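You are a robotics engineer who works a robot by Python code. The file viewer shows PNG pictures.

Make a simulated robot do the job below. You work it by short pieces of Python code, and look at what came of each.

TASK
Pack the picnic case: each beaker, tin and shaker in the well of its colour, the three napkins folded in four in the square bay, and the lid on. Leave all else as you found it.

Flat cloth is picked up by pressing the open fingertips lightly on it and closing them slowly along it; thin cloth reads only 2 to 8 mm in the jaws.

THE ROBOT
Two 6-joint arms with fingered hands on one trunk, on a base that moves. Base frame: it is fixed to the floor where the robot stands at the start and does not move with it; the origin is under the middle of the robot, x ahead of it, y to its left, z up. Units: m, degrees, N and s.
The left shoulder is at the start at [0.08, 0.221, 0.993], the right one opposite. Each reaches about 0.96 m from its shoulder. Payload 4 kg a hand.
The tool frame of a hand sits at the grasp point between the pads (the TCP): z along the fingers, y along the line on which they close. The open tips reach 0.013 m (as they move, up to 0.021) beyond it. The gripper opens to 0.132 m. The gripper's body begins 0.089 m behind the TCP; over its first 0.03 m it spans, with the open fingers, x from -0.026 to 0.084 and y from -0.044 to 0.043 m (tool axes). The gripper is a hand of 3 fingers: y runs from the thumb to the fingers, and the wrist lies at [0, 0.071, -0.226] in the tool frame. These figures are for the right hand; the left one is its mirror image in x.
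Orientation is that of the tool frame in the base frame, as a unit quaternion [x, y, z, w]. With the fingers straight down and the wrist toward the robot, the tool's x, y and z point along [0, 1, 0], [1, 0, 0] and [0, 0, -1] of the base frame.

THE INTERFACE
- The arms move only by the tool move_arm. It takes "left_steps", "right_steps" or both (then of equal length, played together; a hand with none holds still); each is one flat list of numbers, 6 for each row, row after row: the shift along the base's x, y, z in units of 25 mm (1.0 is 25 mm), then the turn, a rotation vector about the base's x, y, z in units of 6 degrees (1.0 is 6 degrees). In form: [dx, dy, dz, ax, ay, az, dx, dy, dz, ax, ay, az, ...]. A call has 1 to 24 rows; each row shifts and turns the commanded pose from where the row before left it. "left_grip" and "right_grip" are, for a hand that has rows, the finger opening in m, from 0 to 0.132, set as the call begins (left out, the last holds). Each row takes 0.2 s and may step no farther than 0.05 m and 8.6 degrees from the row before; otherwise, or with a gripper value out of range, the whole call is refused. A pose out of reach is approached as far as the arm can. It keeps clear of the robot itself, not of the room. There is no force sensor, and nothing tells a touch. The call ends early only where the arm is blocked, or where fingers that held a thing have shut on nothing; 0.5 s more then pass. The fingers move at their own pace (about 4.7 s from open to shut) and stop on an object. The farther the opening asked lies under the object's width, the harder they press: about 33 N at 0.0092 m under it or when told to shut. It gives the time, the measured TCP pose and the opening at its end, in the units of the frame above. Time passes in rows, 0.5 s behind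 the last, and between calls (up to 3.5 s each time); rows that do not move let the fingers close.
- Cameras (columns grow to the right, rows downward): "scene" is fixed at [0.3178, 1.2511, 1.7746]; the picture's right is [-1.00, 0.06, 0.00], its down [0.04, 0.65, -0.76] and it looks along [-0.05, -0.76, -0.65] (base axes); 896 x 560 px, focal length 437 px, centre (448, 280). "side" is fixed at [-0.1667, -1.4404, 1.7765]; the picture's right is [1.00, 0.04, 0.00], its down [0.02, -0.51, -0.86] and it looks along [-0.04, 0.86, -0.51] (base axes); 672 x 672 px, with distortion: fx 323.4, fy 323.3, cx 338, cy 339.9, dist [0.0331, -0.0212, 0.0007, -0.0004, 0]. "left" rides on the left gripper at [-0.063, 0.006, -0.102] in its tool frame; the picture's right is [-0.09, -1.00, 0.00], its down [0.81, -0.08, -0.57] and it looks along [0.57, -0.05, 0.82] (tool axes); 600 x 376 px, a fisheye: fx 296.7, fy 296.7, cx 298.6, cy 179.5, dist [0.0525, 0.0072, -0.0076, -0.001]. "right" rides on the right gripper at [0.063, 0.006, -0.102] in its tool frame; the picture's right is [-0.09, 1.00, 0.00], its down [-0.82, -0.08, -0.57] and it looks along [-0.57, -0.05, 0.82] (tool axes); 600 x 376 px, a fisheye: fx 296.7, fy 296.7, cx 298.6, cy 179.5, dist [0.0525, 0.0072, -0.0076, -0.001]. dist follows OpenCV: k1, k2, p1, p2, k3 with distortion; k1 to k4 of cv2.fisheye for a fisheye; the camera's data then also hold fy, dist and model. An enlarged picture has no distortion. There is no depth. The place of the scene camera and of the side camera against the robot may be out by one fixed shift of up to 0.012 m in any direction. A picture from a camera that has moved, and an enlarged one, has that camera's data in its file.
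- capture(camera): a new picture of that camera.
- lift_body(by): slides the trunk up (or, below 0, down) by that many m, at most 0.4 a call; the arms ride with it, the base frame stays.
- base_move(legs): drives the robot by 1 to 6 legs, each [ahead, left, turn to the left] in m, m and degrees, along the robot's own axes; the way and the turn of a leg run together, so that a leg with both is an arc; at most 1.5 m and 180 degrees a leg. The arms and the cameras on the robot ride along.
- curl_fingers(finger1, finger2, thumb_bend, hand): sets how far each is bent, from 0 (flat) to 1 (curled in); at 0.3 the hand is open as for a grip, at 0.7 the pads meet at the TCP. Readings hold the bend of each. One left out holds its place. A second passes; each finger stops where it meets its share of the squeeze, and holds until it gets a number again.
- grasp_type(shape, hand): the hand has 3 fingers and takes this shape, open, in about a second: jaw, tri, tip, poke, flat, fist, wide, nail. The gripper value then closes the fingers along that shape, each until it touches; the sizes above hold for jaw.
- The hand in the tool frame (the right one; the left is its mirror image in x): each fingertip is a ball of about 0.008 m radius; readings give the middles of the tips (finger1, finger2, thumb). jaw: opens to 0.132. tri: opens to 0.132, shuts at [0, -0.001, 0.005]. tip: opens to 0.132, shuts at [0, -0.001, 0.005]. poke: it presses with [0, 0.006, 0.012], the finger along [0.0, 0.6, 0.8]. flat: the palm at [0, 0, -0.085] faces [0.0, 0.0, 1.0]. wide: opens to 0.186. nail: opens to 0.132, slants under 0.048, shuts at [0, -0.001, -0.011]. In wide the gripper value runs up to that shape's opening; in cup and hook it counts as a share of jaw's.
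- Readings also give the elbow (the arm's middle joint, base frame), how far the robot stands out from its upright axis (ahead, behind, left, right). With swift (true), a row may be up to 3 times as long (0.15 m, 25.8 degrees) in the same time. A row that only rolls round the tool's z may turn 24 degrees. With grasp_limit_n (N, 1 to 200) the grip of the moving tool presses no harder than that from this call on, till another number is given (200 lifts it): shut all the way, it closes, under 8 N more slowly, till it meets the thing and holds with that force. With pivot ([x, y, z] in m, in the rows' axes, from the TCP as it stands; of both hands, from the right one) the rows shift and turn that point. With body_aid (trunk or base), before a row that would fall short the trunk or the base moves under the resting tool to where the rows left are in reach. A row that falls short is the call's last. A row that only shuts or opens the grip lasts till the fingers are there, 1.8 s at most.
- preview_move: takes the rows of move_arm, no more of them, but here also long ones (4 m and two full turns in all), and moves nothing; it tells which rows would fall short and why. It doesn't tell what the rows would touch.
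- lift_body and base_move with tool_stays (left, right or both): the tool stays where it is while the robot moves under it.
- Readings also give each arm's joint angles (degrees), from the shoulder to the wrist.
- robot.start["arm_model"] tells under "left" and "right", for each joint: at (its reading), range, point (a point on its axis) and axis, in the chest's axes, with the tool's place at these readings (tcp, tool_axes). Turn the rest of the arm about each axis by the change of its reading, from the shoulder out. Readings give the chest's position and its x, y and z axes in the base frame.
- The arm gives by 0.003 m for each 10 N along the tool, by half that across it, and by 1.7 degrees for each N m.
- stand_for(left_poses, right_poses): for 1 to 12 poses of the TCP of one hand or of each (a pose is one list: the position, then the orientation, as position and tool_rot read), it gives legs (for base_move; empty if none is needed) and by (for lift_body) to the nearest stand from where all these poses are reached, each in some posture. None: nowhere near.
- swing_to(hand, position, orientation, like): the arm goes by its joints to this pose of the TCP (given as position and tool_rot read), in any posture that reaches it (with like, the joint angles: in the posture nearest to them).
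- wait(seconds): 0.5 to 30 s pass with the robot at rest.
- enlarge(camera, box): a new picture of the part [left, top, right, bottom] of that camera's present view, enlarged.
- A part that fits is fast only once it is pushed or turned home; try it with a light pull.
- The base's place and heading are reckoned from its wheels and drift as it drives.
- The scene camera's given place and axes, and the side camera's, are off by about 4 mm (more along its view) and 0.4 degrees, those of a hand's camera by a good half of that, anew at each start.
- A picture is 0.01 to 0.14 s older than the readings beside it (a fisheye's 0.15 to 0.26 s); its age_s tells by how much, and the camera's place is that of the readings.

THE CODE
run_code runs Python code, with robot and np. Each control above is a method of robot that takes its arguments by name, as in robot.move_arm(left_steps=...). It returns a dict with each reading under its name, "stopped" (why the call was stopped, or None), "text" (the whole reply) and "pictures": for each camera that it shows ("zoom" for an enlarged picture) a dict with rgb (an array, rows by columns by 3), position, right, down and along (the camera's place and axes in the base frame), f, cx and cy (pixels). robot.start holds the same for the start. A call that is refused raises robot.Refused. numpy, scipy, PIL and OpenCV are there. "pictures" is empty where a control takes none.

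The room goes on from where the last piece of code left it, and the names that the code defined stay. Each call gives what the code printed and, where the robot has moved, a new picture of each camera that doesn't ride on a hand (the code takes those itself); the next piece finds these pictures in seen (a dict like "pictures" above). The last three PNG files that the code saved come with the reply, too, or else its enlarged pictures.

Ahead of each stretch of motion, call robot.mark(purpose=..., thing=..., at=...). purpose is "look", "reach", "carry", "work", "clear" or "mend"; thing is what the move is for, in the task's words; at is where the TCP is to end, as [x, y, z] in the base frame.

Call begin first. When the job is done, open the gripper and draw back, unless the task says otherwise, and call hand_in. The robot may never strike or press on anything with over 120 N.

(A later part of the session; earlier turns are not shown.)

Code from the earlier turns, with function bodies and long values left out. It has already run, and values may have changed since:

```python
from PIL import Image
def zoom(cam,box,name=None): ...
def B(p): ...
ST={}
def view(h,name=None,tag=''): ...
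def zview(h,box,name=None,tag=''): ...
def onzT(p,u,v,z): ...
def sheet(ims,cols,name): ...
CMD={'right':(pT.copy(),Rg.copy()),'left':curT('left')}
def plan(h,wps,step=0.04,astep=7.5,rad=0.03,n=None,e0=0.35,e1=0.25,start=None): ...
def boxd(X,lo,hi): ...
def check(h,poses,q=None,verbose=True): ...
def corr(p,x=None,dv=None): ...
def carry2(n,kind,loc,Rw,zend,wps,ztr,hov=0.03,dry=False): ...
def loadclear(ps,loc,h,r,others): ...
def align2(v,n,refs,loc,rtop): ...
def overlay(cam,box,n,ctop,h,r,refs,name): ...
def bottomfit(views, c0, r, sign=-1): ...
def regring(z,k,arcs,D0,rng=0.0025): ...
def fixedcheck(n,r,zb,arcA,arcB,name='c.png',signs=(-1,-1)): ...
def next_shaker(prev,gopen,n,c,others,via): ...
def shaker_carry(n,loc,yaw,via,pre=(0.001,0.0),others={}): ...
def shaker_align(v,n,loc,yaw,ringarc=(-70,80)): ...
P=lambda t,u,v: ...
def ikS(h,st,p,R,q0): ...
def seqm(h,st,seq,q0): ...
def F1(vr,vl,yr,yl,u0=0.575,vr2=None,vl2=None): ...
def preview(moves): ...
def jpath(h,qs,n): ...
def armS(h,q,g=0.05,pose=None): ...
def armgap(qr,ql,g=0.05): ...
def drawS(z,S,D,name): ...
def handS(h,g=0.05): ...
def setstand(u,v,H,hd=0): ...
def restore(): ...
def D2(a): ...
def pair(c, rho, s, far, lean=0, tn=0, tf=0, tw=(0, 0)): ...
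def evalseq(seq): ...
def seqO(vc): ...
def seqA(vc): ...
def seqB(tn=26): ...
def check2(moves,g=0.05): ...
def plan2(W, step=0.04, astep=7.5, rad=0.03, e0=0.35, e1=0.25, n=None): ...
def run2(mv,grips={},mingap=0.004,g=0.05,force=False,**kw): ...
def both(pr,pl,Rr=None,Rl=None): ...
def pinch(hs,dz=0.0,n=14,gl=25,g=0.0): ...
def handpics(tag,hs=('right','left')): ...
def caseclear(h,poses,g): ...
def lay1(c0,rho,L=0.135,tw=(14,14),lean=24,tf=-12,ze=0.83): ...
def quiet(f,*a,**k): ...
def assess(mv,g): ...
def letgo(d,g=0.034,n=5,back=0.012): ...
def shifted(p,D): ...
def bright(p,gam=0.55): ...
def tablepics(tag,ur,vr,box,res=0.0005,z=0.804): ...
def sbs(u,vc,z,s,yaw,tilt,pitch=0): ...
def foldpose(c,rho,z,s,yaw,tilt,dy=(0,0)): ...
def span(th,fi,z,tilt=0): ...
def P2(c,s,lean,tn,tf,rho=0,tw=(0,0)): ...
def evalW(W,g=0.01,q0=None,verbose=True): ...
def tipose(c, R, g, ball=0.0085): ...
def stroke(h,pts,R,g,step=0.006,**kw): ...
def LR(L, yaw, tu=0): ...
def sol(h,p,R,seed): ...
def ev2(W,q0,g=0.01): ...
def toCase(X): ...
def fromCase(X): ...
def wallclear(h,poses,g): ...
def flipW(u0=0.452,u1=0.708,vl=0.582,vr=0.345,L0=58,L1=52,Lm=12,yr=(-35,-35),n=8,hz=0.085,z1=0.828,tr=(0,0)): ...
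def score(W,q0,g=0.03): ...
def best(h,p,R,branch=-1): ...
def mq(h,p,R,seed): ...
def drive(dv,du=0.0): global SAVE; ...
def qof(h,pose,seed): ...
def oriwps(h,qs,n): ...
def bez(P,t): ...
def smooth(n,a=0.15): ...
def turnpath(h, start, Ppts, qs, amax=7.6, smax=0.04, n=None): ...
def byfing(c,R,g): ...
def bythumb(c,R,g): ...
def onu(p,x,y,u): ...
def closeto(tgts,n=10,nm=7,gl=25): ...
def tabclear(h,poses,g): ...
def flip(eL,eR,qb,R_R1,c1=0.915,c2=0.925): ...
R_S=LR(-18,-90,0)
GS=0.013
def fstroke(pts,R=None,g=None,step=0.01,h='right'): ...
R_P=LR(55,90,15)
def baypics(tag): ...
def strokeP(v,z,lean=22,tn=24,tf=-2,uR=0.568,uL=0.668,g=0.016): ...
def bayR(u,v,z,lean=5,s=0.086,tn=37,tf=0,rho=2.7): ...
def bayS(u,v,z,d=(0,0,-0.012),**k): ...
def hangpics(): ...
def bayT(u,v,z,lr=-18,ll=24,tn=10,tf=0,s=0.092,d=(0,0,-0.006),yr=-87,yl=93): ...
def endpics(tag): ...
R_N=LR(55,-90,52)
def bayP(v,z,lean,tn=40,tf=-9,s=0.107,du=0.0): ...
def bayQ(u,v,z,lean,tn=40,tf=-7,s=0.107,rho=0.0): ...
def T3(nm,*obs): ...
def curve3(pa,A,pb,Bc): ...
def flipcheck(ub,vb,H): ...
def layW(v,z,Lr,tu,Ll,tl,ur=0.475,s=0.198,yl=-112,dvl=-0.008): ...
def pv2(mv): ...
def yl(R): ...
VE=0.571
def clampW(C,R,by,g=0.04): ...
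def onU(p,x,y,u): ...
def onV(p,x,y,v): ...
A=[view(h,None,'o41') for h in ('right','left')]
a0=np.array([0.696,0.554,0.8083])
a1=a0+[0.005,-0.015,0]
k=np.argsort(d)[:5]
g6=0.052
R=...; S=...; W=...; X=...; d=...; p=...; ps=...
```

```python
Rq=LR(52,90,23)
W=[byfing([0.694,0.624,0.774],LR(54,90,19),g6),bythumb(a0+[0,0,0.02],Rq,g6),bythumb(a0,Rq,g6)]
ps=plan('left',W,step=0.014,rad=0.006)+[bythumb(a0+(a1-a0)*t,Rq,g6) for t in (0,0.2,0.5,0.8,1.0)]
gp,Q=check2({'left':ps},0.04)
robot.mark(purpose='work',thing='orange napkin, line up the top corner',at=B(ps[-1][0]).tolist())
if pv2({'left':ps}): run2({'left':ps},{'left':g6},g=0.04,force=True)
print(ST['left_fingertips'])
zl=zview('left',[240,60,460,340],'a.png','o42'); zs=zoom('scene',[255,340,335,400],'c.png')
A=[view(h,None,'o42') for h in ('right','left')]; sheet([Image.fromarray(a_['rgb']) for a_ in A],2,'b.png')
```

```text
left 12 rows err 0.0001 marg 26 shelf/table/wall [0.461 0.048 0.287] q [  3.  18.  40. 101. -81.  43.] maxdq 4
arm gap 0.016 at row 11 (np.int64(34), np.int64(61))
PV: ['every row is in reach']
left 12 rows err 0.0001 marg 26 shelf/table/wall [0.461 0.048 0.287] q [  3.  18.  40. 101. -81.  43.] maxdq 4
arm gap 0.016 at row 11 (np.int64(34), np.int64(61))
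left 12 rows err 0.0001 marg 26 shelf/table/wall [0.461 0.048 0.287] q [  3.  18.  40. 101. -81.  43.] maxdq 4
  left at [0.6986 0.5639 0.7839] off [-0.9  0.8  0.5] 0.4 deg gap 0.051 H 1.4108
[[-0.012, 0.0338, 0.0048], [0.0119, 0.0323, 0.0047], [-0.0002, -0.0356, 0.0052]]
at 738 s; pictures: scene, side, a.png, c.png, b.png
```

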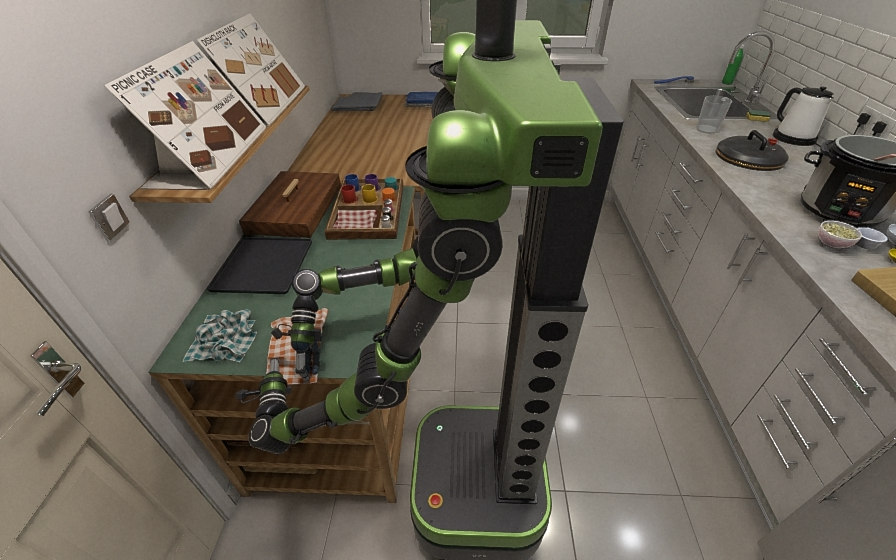

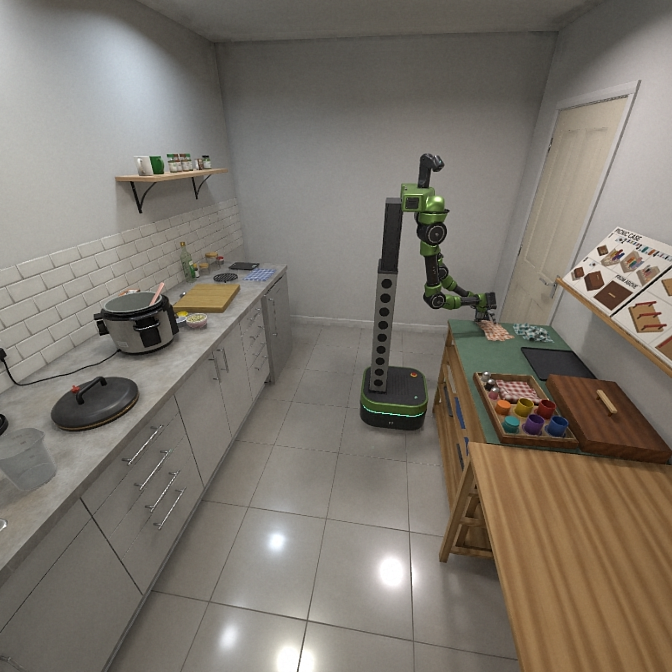

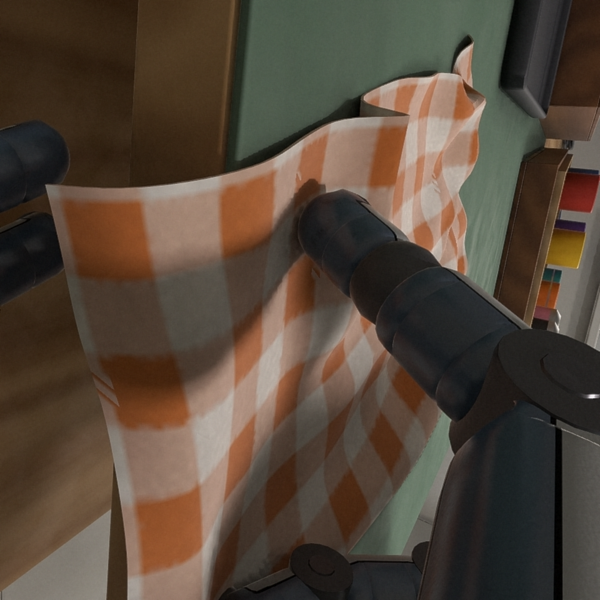

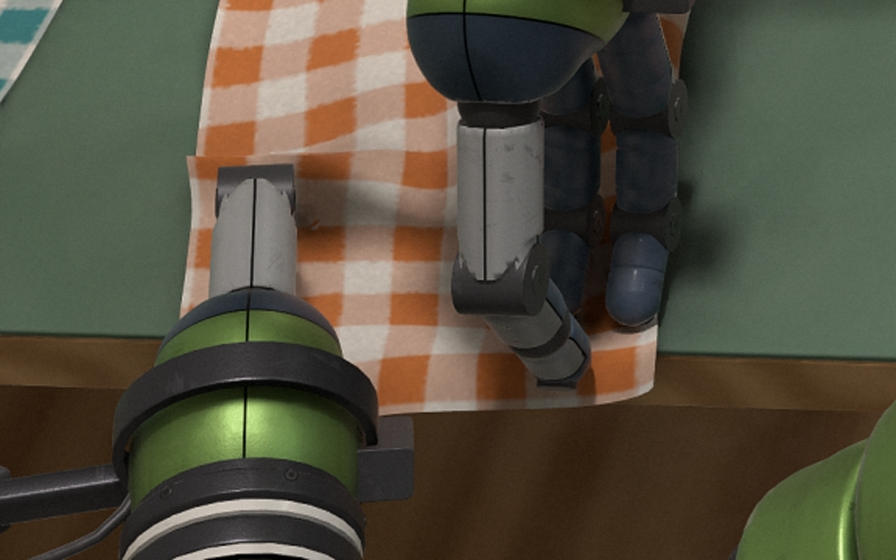

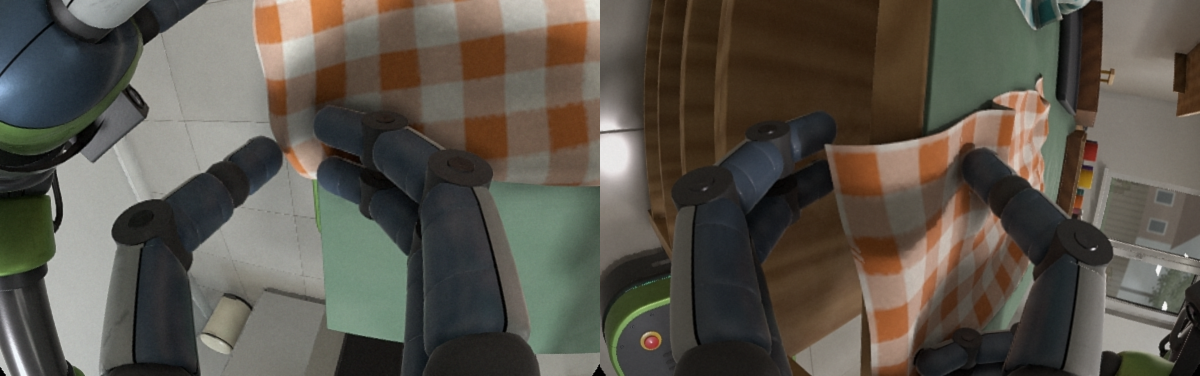

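```python
zlc=corr(zl)
print('table end',onzT(zlc,240,0,0.80).round(4),onzT(zlc,224,160,0.80).round(4))
for px in ((47,185),(145,190),(220,178),(275,158)): print(px,[onU(zlc,*px,u).round(4).tolist() for u in (0.706,0.710,0.714)])
print([onzT(zlc,47,185,z).round(4).tolist() for z in (0.80,0.795,0.79)])
zd=zoom('side',[478,312,518,342],'c.png'); zr=zview('right',[200,0,320,120],'a.png','o42')
```

```text
table end [0.7411 0.5745 0.8   ] [0.7136 0.5747 0.8   ]
(47, 185) [[0.706, 0.5914, 0.7712], [0.71, 0.6148, 0.7985], [0.714, 0.6382, 0.8258]]
(145, 190) [[0.706, 0.5764, 0.7832], [0.71, 0.6048, 0.8065], [0.714, 0.6333, 0.8297]]
(220, 178) [[0.706, 0.5268, 0.7702], [0.71, 0.572, 0.7978], [0.714, 0.6171, 0.8255]]
(275, 158) [[0.706, 0.3157, 0.6838], [0.71, 0.4321, 0.7406], [0.714, 0.5484, 0.7973]]
[[0.7102, 0.616, 0.8], [0.7095, 0.6118, 0.795], [0.7087, 0.6075, 0.79]]
at 738 s; pictures: c.png, a.png
```

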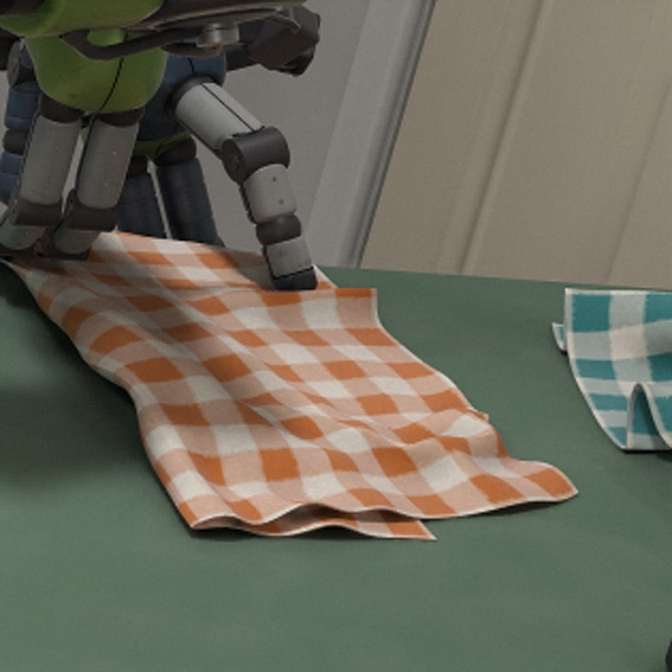

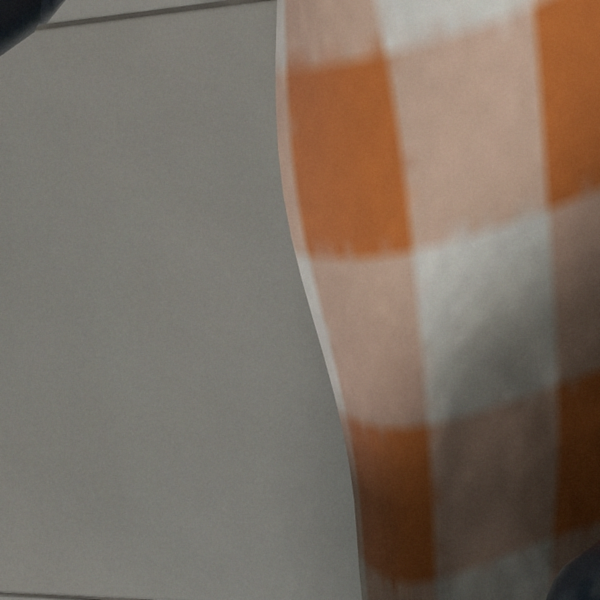

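```python
a2=a1+[-0.002,-0.0135,0]
ps=[bythumb(a1+(a2-a1)*t,Rq,g6) for t in (0.25,0.6,0.9,1.0)]
S=handS('left',g6); p,R=ps[-1]; X=p+S[:,:3]@R.T; d=boxd(X,[0.418,-1.5,0.775],[1.04,VE+0.002,0.80])-S[:,3]; print('fingers clr',d[:30].min().round(4),np.sort(d[30:])[:4].round(3))
robot.mark(purpose='work',thing='orange napkin, line up the top corner',at=B(ps[-1][0]).tolist())
run2({'left':ps},{},g=0.04,force=True)
zl=zview('left',[200,60,440,300],'a.png','o43'); zs=zoom('scene',[255,330,335,400],'c.png')
```

```text
fingers clr 0.0075 [-0.003  0.002  0.008  0.013]
left 4 rows err 0.0001 marg 35 shelf/table/wall [0.453 0.037 0.291] q [  2.  17.  42. 102. -79.  43.] maxdq 1
arm gap 0.004 at row 3 (np.int64(34), np.int64(61))
Traceback (most recent call last):
  File "code334", line 5, in <module>
    run2({'left':ps},{},g=0.04,force=True)
    ~~~~^^^^^^^^^^^^^^^^^^^^^^^^^^^^^^^^^^
  File "code56", line 35, in run2
    if gp<mingap: raise RuntimeError('arms too close')
                  ^^^^^^^^^^^^^^^^^^^^^^^^^^^^^^^^^^^^
RuntimeError: arms too close
at 738 s; pictures: none, as the robot has not moved
```

```python
run2({'left':ps},{},g=0.014,force=True)
zl=zview('left',[200,60,440,300],'a.png','o43'); zs=zoom('scene',[255,330,335,400],'c.png')
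```

```text
left 4 rows err 0.0001 marg 35 shelf/table/wall [0.453 0.037 0.291] q [  2.  17.  42. 102. -79.  43.] maxdq 1
arm gap 0.010 at row 3 (np.int64(34), np.int64(61))
left 4 rows err 0.0001 marg 35 shelf/table/wall [0.453 0.037 0.291] q [  2.  17.  42. 102. -79.  43.] maxdq 1
  left at [0.6971 0.551  0.7842] off [-0.3  1.3  0.8] 0.3 deg gap 0.051 H 1.4108
at 739 s; pictures: scene, side, a.png, c.png
```

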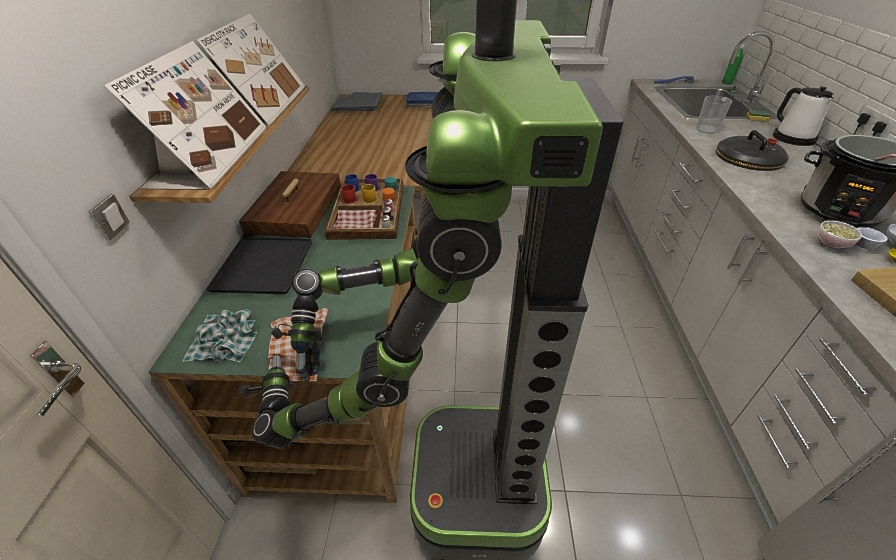

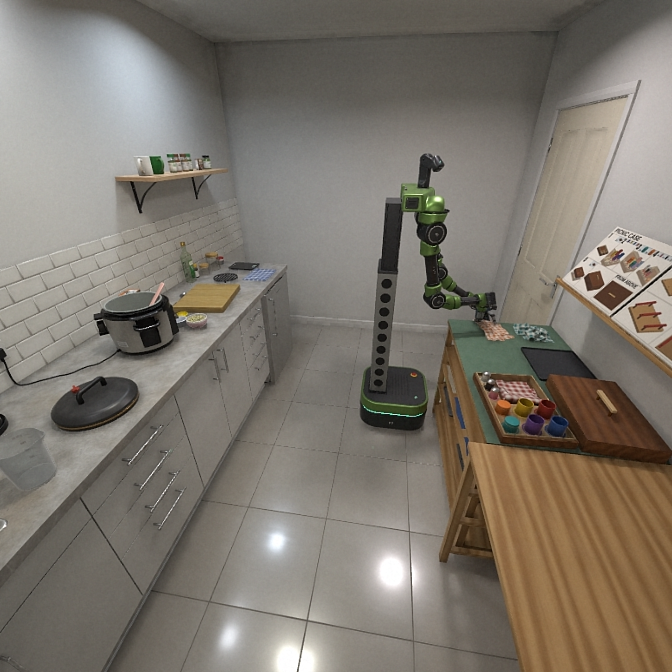

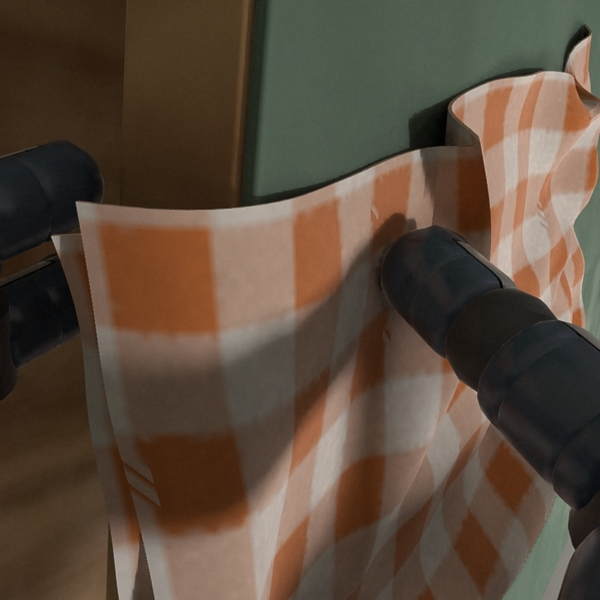

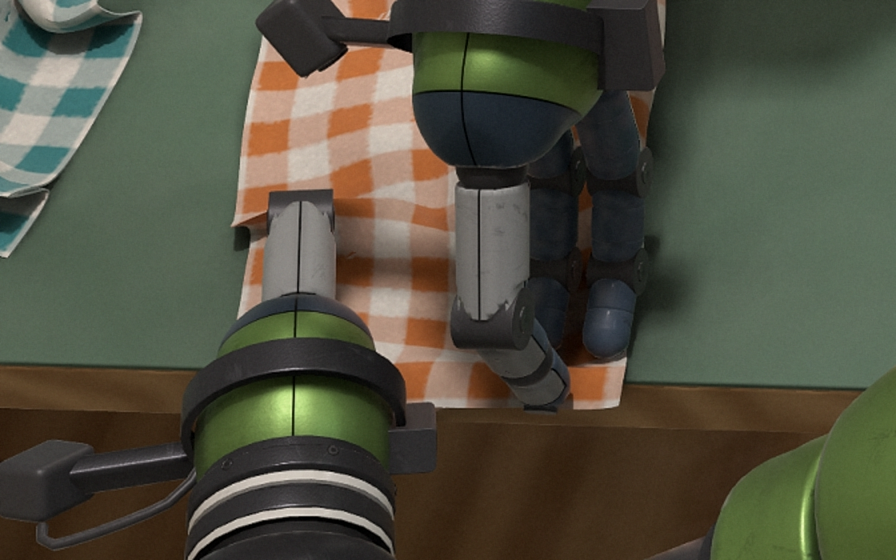

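```python
CL=np.array([0.6935,VE+0.0125,0.7965])
W=[bythumb(a2+[0,0.001,0.009],Rq,g6),byfing(CL+[0,-0.001,-0.026],LR(53,90,20),g6),byfing(CL+[0,-0.001,-0.012],R_P,g6),byfing(CL,R_P,g6)]
ps=plan('left',W,step=0.009,rad=0.003)
def fclr(ps,g,h='left',sl=slice(0,30)):
    S=handS(h,g); return [round(float((boxd(p+S[sl,:3]@R.T,[0.418,-1.5,0.775],[1.04,VE,0.80])-S[sl,3]).min()),3) for p,R in ps]
print(fclr(ps,g6))
robot.mark(purpose='reach',thing='orange napkin, folded corner',at=B(byfing(CL,R_P,0.002)[0]).tolist())
if pv2({'left':ps}): run2({'left':ps},{},g=0.014,force=True)
zl=zview('left',[170,40,430,300],'a.png','o44'); zs=zoom('scene',[255,330,335,400],'c.png')
```

```text
[0.004, -0.001, -0.001, -0.001, -0.002, -0.002, -0.001, -0.001, -0.001]
PV: ['every row is in reach']
left 9 rows err 0.0001 marg 27 shelf/table/wall [0.44  0.039 0.281] q [  5.  17.  49.  98. -87.  58.] maxdq 3
arm gap 0.010 at row 0 (np.int64(34), np.int64(61))
left 9 rows err 0.0001 marg 27 shelf/table/wall [0.44  0.039 0.281] q [  5.  17.  49.  98. -87.  58.] maxdq 3
  left at [0.6915 0.5678 0.8272] off [-0.7  0.1 -0.3] 0.3 deg gap 0.0524 H 1.4108
at 741 s; pictures: scene, side, a.png, c.png
```

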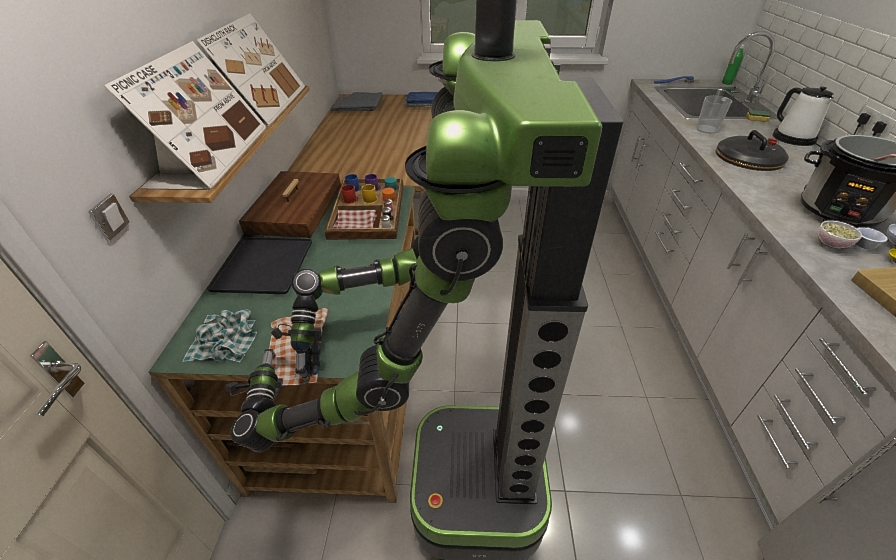

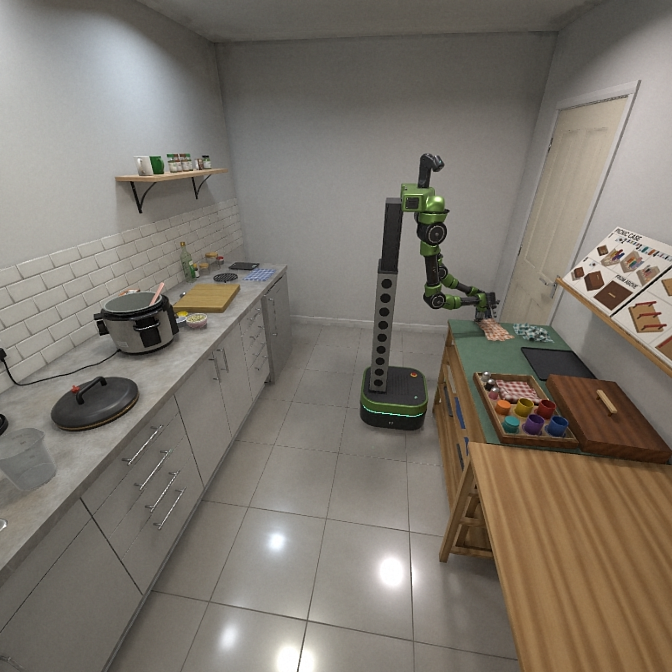

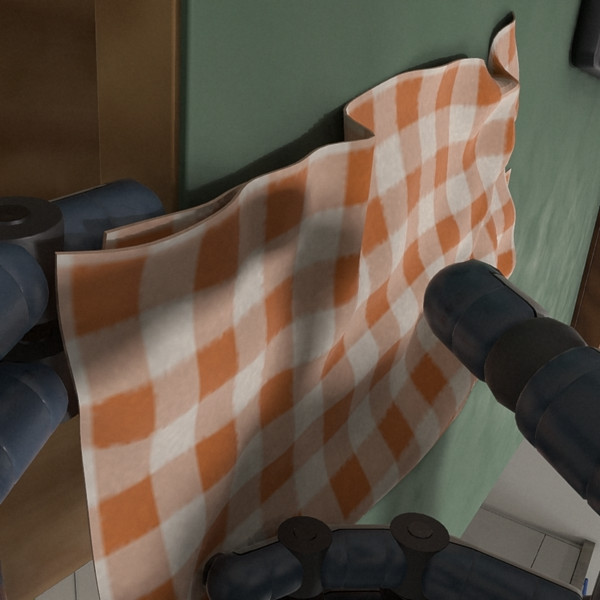

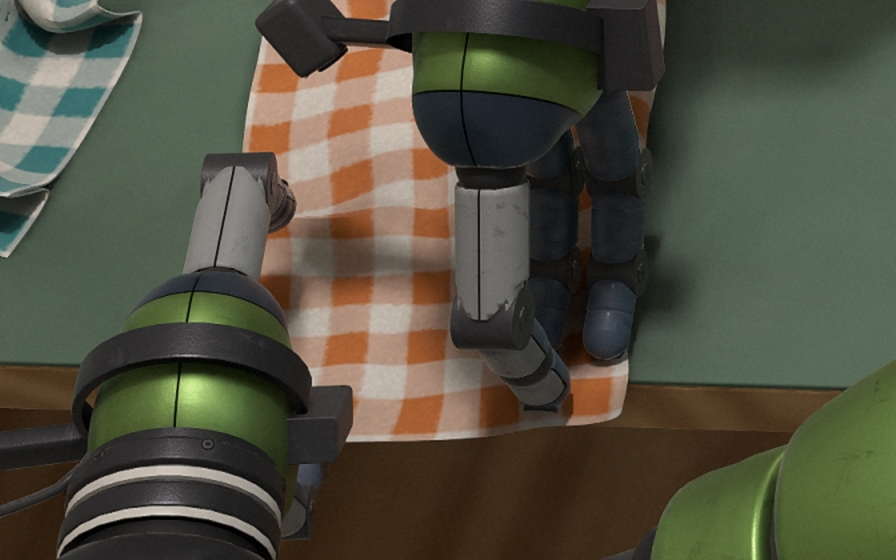

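```python
RT2=LR(14,-90,8); a0=np.array([0.718,0.458,0.8088]); a1=a0+[-0.008,-0.021,0]
W=[(CMD['right'][0]+[0,-0.002,0.025],R_S),(np.array([0.62,0.48,0.86]),LR(-8,-90,3)),bythumb(a0+[-0.002,0,0.028],RT2,GS),bythumb(a0,RT2,GS)]
ps=plan('right',W,step=0.03,rad=[0.012,0.04,0.012][0])+[bythumb(a0+(a1-a0)*t,RT2,GS) for t in (0,0.2,0.5,0.8,1.0)]
robot.mark(purpose='work',thing='orange napkin, line up the top corner',at=B(ps[-1][0]).tolist())
if pv2({'right':ps}): run2({'right':ps},{},g=0.03,force=True)
zl=zview('left',[170,40,430,300],'a.png','o45'); zs=zoom('scene',[245,310,345,400],'c.png')
```

```text
PV: ['every row is in reach']
right 16 rows err 0.0001 marg 28 shelf/table/wall [0.143 0.084 0.241] q [-12.  18.  75.  24. -82.  98.] maxdq 6
arm gap 0.028 at row 10 (np.int64(39), np.int64(30))
right 16 rows err 0.0001 marg 28 shelf/table/wall [0.143 0.084 0.241] q [-12.  18.  75.  24. -82.  98.] maxdq 6
  right at [0.7114 0.4256 0.8188] off [2.  2.2 2.5] 0.6 deg gap 0.0136 H 1.4108
at 745 s; pictures: scene, side, a.png, c.png
```

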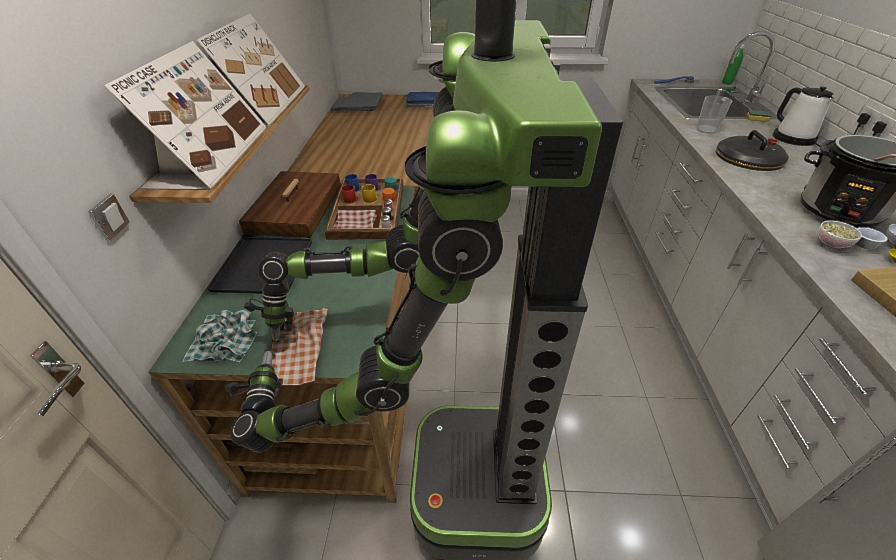

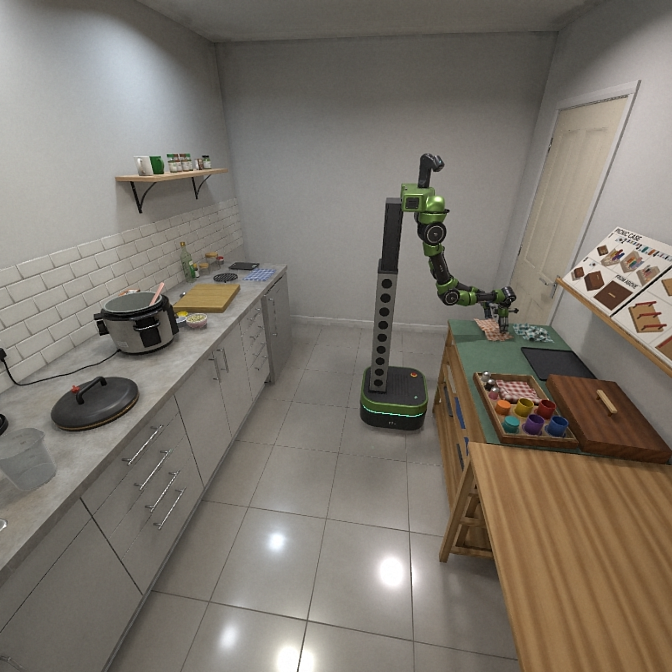

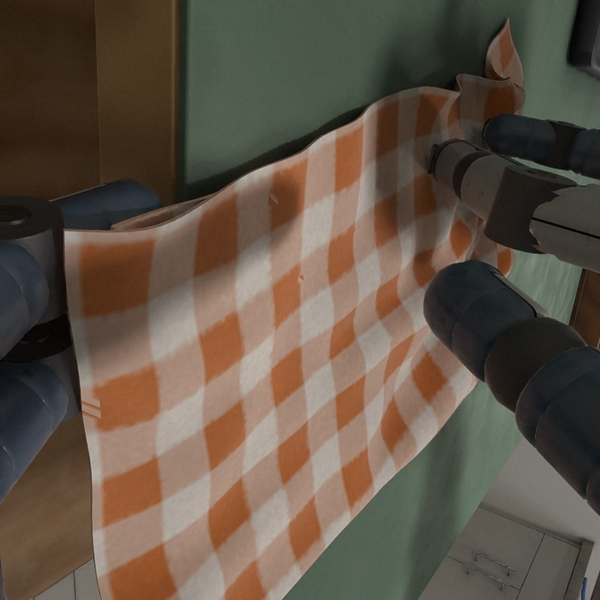

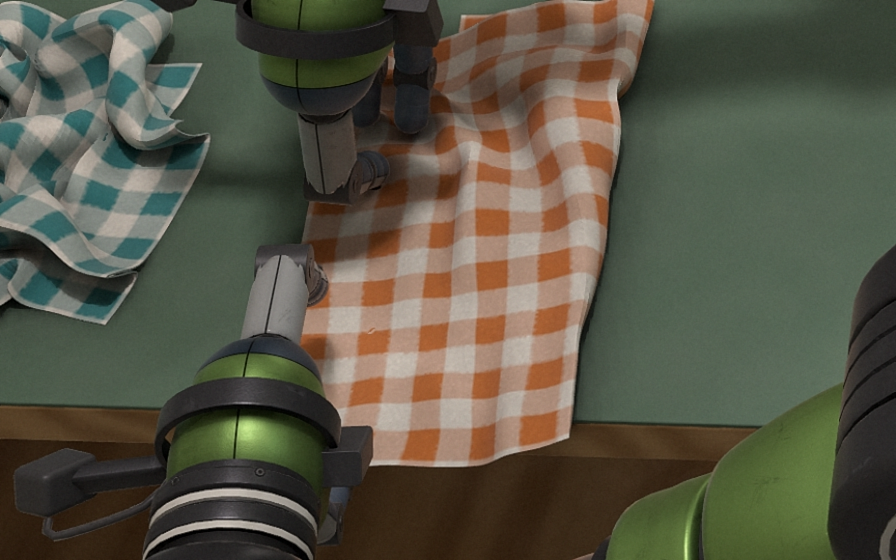

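```python
a2=a1+[-0.005,-0.0095,0]
ps=[bythumb(a1+(a2-a1)*t,RT2,GS) for t in (0.3,0.7,1.0)]
run2({'right':ps},{},g=0.03,force=True)
zl=zview('left',[170,40,430,300],'a.png','o46'); zs=zoom('scene',[245,310,345,400],'c.png'); zl2=zview('left',[185,110,275,200],'b.png','o46')
```

```text
right 3 rows err 0.0001 marg 32 shelf/table/wall [0.145 0.084 0.251] q [-11.  17.  77.  24. -83.  97.] maxdq 1
arm gap 0.049 at row 0 (np.int64(39), np.int64(30))
right 3 rows err 0.0001 marg 32 shelf/table/wall [0.145 0.084 0.251] q [-11.  17.  77.  24. -83.  97.] maxdq 1
  right at [0.7066 0.4159 0.8191] off [2.2 2.  2.8] 0.5 deg gap 0.0125 H 1.4108
at 746 s; pictures: scene, side, a.png, c.png, b.png
```

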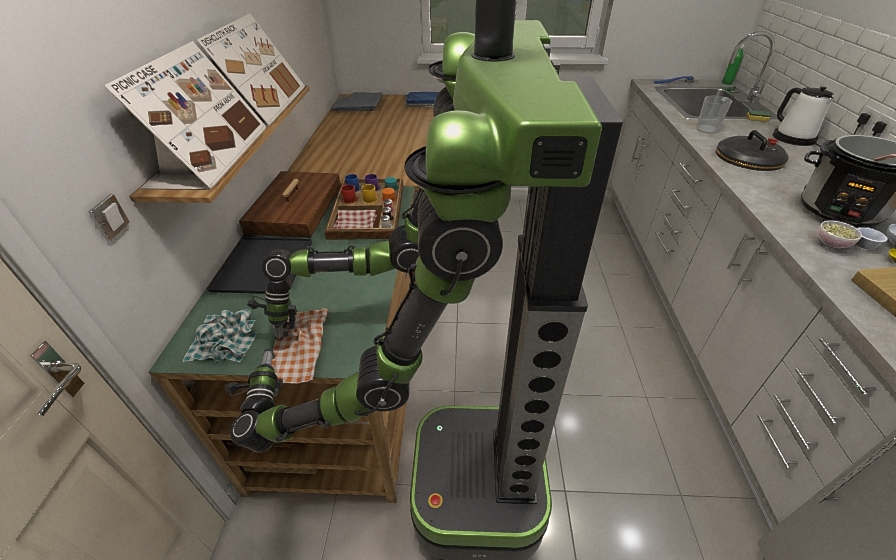

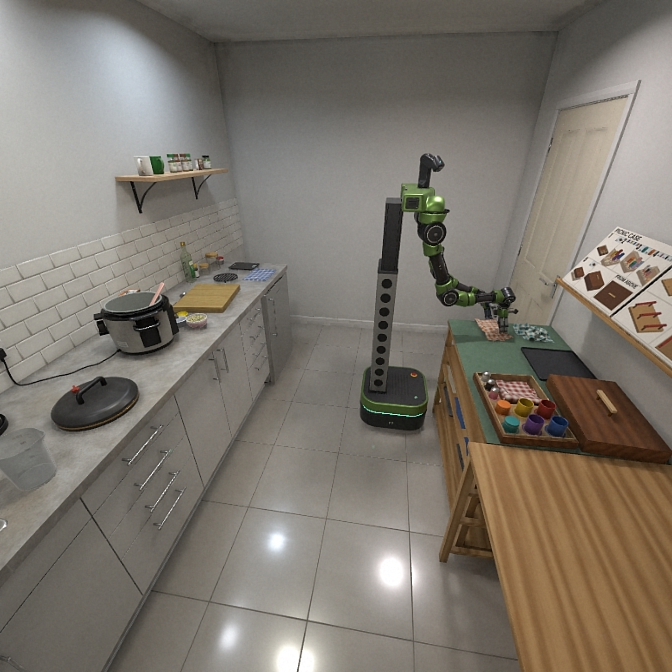

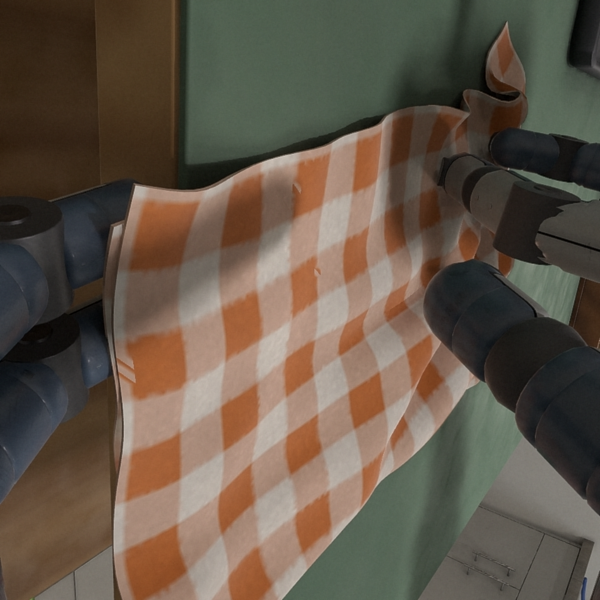

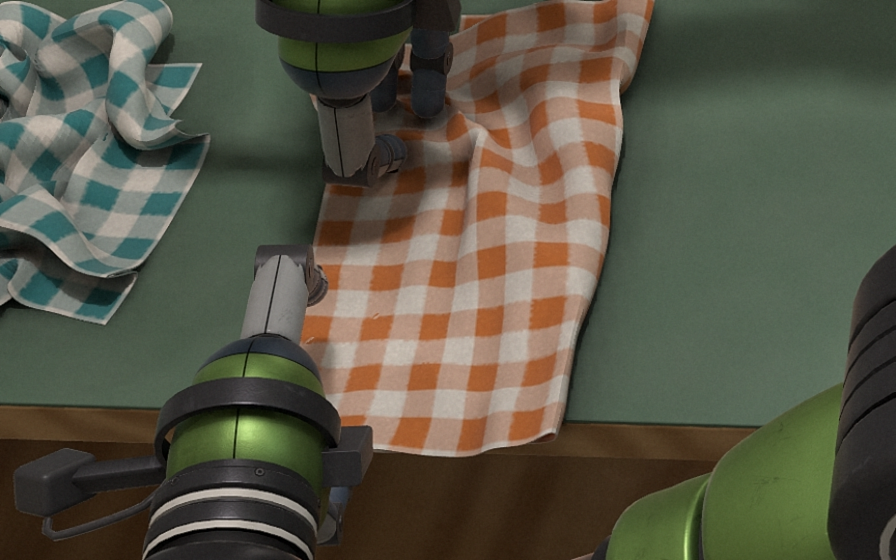

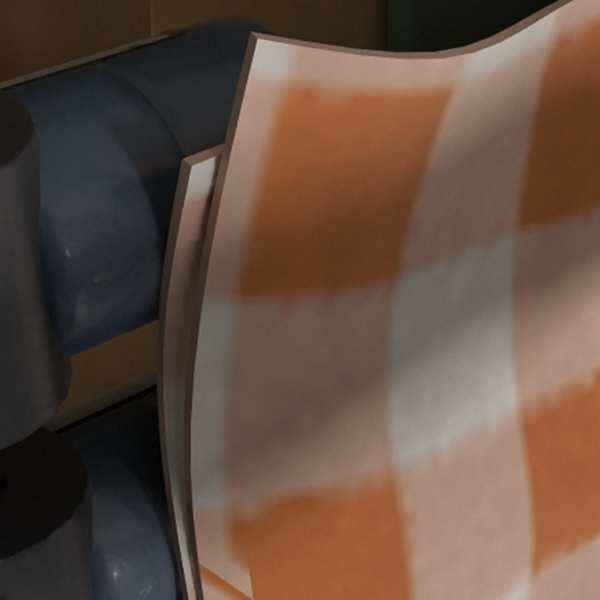

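```python
robot.mark(purpose='reach',thing='orange napkin, folded corner',at=B(byfing(CL,R_P,0.002)[0]).tolist())
try: closeto({'left':byfing(CL+[0,0,0.0015],R_P,0.002)},n=11,nm=9)
except RuntimeError as e: print('ERR',e)
zl=zview('left',[190,40,430,340],'a.png','o47'); zs=zoom('scene',[255,340,335,400],'c.png'); A=[view(h,None,'o47') for h in ('right','left')]; sheet([Image.fromarray(a_['rgb']) for a_ in A],2,'b.png')
```

```text
left 11 rows err 0.0001 marg 26 shelf/table/wall [0.443 0.083 0.281] q [  7.  20.  41.  97. -89.  53.] maxdq 1
  left at [0.6924 0.5828 0.8095] off [0.2 0.8 0.9] 0.3 deg gap 0.0 H 1.4108
left [[-0.012, 0.0071, 0.0065], [0.0117, 0.0098, 0.0028], [0.0004, -0.0026, 0.0034]]
at 749 s; pictures: scene, side, a.png, c.png, b.png
```

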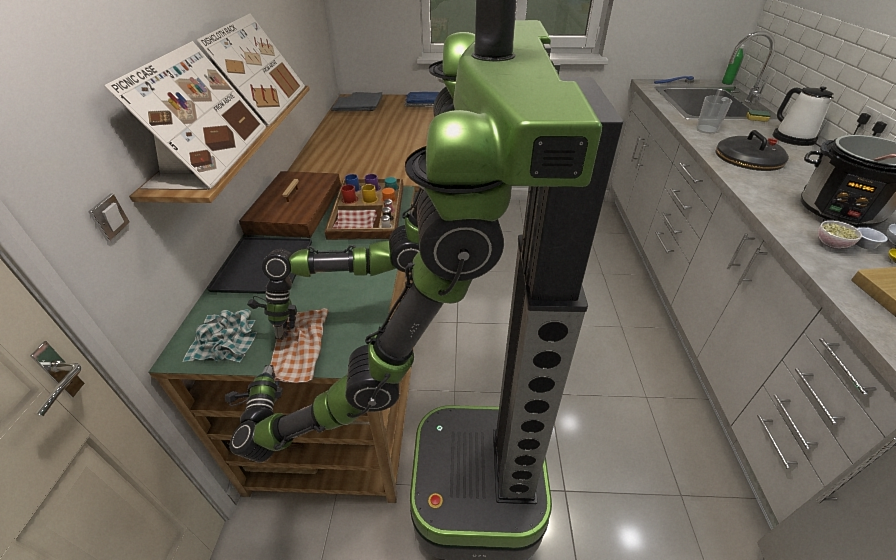

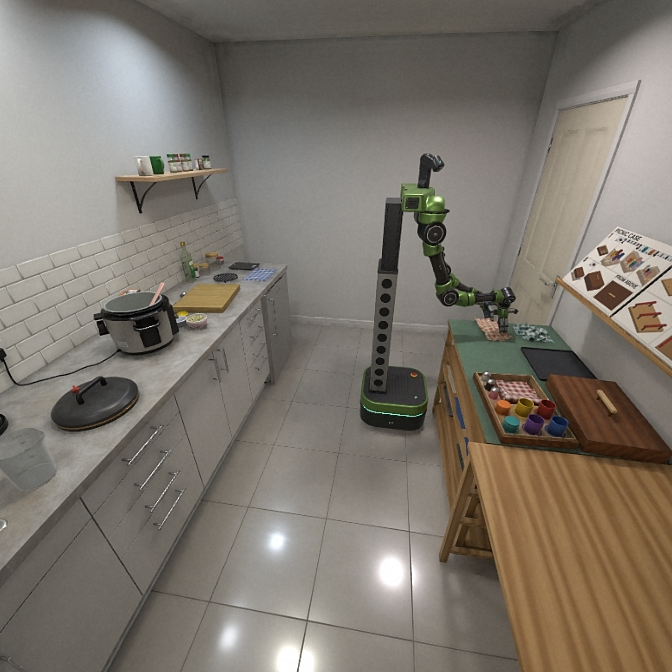

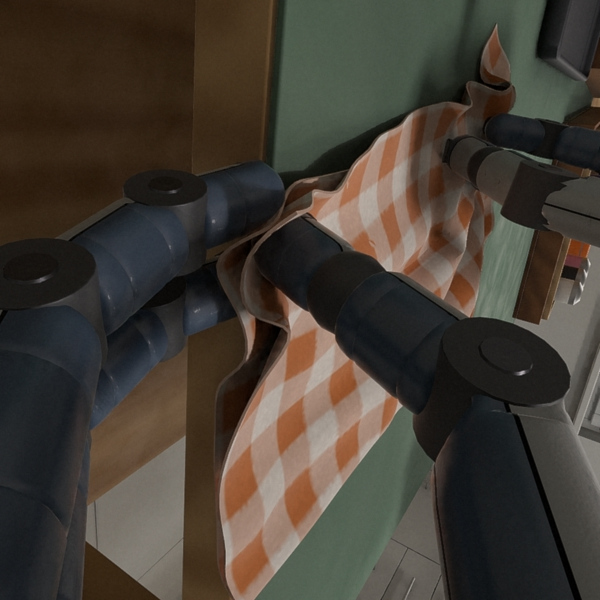

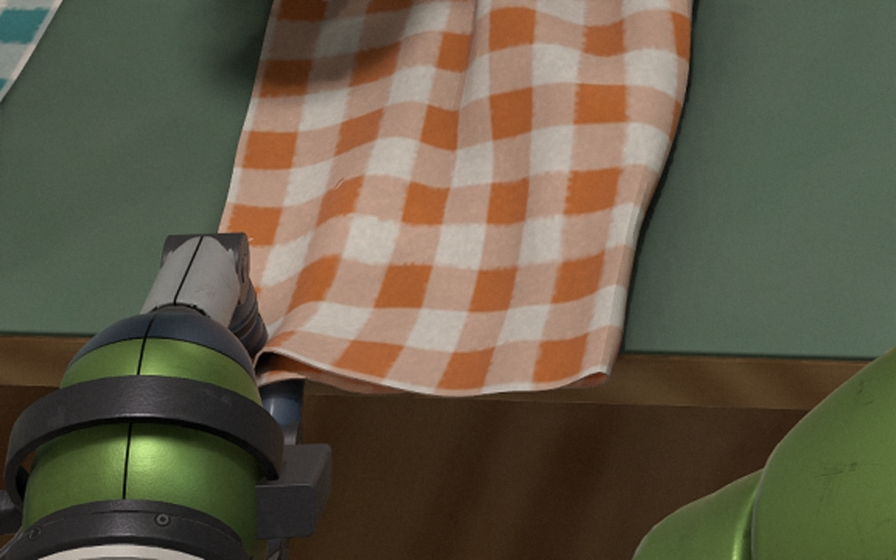

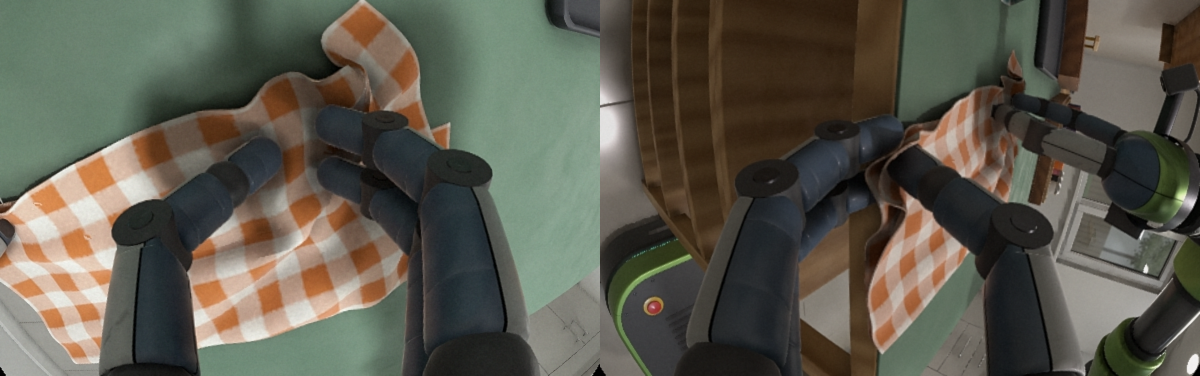

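```python
CN=np.array([0.602,0.582,0.7975])
Wr=[(CMD['right'][0]+[0,0,0.03],RT2),(np.array([0.60,0.52,0.872]),LR(8,-90,12)),(np.array([0.565,0.585,0.858]),LR(25,-90,30)),bythumb(CN+[-0.035,0.04,0],R_N,0.04),bythumb(CN+[-0.02,0.028,-0.02],R_N,0.04)]
pr_=plan('right',Wr,step=0.035,rad=0.02)
pL0=CMD['left'][0]; pl_=[(pL0+np.array([0,0.008,0.001])*min(1,max(0,(i-2)/3)),R_P) for i in range(len(pr_))]
mv={'right':pr_,'left':pl_}; gp,Q=check2(mv,0.03); print(tabclear('right',pr_,0.04)); pv2(mv)
```

```text
right 17 rows err 0.0000 marg 28 shelf/table/wall [0.145 0.051 0.254] q [-60.   9.  69. -36. -64. 123.] maxdq 9
left 17 rows err 0.0000 marg 25 shelf/table/wall [0.462 0.083 0.281] q [  8.  21.  41.  96. -90.  53.] maxdq 0
arm gap 0.009 at row 12 (np.int64(69), np.int64(81))
[0.009, 0.027, 0.033, 0.04, 0.046, 0.051, 0.046, 0.042, 0.042, 0.041, 0.04, 0.038, 0.035, 0.032, 0.029, 0.015, 0.008]
PV: ['every row is in reach']
at 749 s; pictures: scene, side
```

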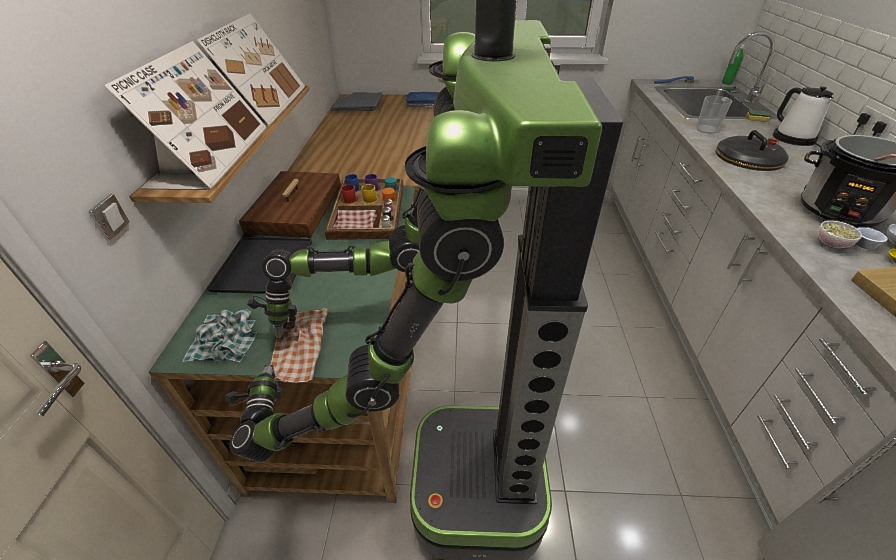

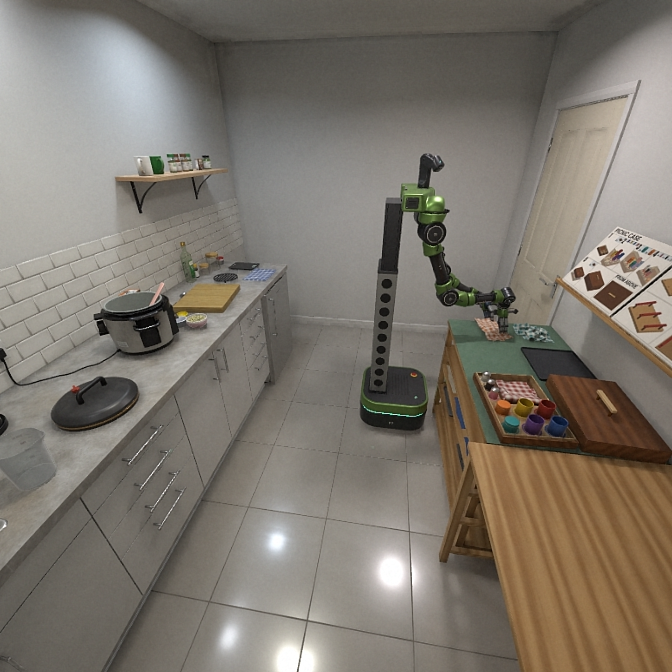

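```python
def gaps(mv,g):
    N=max(len(v) for v in mv.values()); Q={}
    for h in ('right','left'):
        Q[h]=check(h,list(mv[h])+[mv[h][-1]]*(N-len(mv[h])),verbose=False)[0] if h in mv else [np.array(ST[h+'_joint angles'])]*N
    return [round(float(armgap(a,b,g)[0]),3) for a,b in zip(Q['right'],Q['left'])]
for w3 in ((np.array([0.565,0.585,0.858]),LR(25,-90,30)),(np.array([0.555,0.58,0.85]),LR(20,-90,40)),(np.array([0.55,0.585,0.845]),LR(25,-90,48))):
  for tu in (50,54):
    RN=LR(55,-90,tu)
    Wr=[(CMD['right'][0]+[0,0,0.03],RT2),(np.array([0.60,0.51,0.868]),LR(8,-90,16)),w3,bythumb(CN+[-0.035,0.036,-0.004],RN,0.04),bythumb(CN+[-0.02,0.028,-0.02],RN,0.04),bythumb(CN+[0,0,-0.019],RN,0.04),bythumb(CN,RN,0.04)]
    pr_=plan('right',Wr,step=0.035,rad=0.02); pl_=[(pL0+np.array([0,0.008,0.001])*min(1,max(0,(i-2)/3)),R_P) for i in range(len(pr_))]
    print(tu,gaps({'right':pr_,'left':pl_},0.03)[7:],min(tabclear('right',pr_[2:-4],0.04)))
```

```text
50 [0.06, 0.047, 0.027, 0.016, 0.009, 0.012, 0.021, 0.035, 0.03, 0.033] 0.028
54 [0.059, 0.044, 0.026, 0.019, 0.017, 0.024, 0.033, 0.045, 0.039, 0.041] 0.028
50 [0.074, 0.073, 0.06, 0.042, 0.031, 0.022, 0.018, 0.022, 0.035, 0.03, 0.033] 0.026
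54 [0.074, 0.073, 0.06, 0.044, 0.036, 0.032, 0.029, 0.034, 0.044, 0.039, 0.041] 0.026
50 [0.077, 0.076, 0.071, 0.057, 0.042, 0.031, 0.021, 0.021, 0.035, 0.03, 0.033] 0.026
54 [0.077, 0.076, 0.071, 0.058, 0.046, 0.04, 0.031, 0.033, 0.045, 0.039, 0.041] 0.026
at 749 s; pictures: none, as the robot has not moved
```

```python
R_N=LR(55,-90,52)
Wr=[(CMD['right'][0]+[0,0,0.03],RT2),(np.array([0.60,0.51,0.868]),LR(8,-90,16)),(np.array([0.552,0.583,0.848]),LR(23,-90,44)),bythumb(CN+[-0.035,0.036,-0.004],R_N,0.04),bythumb(CN+[-0.02,0.028,-0.02],R_N,0.04)]
pr_=plan('right',Wr,step=0.035,rad=0.02); pl_=[(pL0+np.array([0,0.008,0.001])*min(1,max(0,(i-2)/3)),R_P) for i in range(len(pr_))]
mv={'right':pr_,'left':pl_}
robot.mark(purpose='reach',thing='orange napkin, fold end',at=B(bythumb(CN,R_N,0.002)[0]).tolist())
if pv2(mv): run2(mv,{'right':0.04},g=0.03,force=True)
zr=zview('right',[170,40,430,300],'a.png','o48'); zs=zoom('scene',[255,340,335,400],'c.png'); A=[view(h,None,'o48') for h in ('right','left')]; sheet([Image.fromarray(a_['rgb']) for a_ in A],2,'b.png')
```

```text
PV: ['every row is in reach']
right 17 rows err 0.0000 marg 28 shelf/table/wall [0.145 0.051 0.254] q [-60.   9.  69. -36. -64. 123.] maxdq 9
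left 17 rows err 0.0000 marg 25 shelf/table/wall [0.462 0.083 0.281] q [  8.  21.  41.  96. -90.  53.] maxdq 0
arm gap 0.021 at row 14 (np.int64(70), np.int64(81))
right 17 rows err 0.0000 marg 28 shelf/table/wall [0.145 0.051 0.254] q [-60.   9.  69. -36. -64. 123.] maxdq 9
left 17 rows err 0.0000 marg 25 shelf/table/wall [0.462 0.083 0.281] q [  8.  21.  41.  96. -90.  53.] maxdq 0
  right at [0.5793 0.595  0.8023] off [ 0.4 -0.7  0. ] 0.1 deg gap 0.0407 H 1.4108
  left at [0.6923 0.5909 0.8097] off [0.1 0.9 0.1] 0.2 deg gap 0.0 H 1.4108
at 754 s; pictures: scene, side, a.png, c.png, b.png
```

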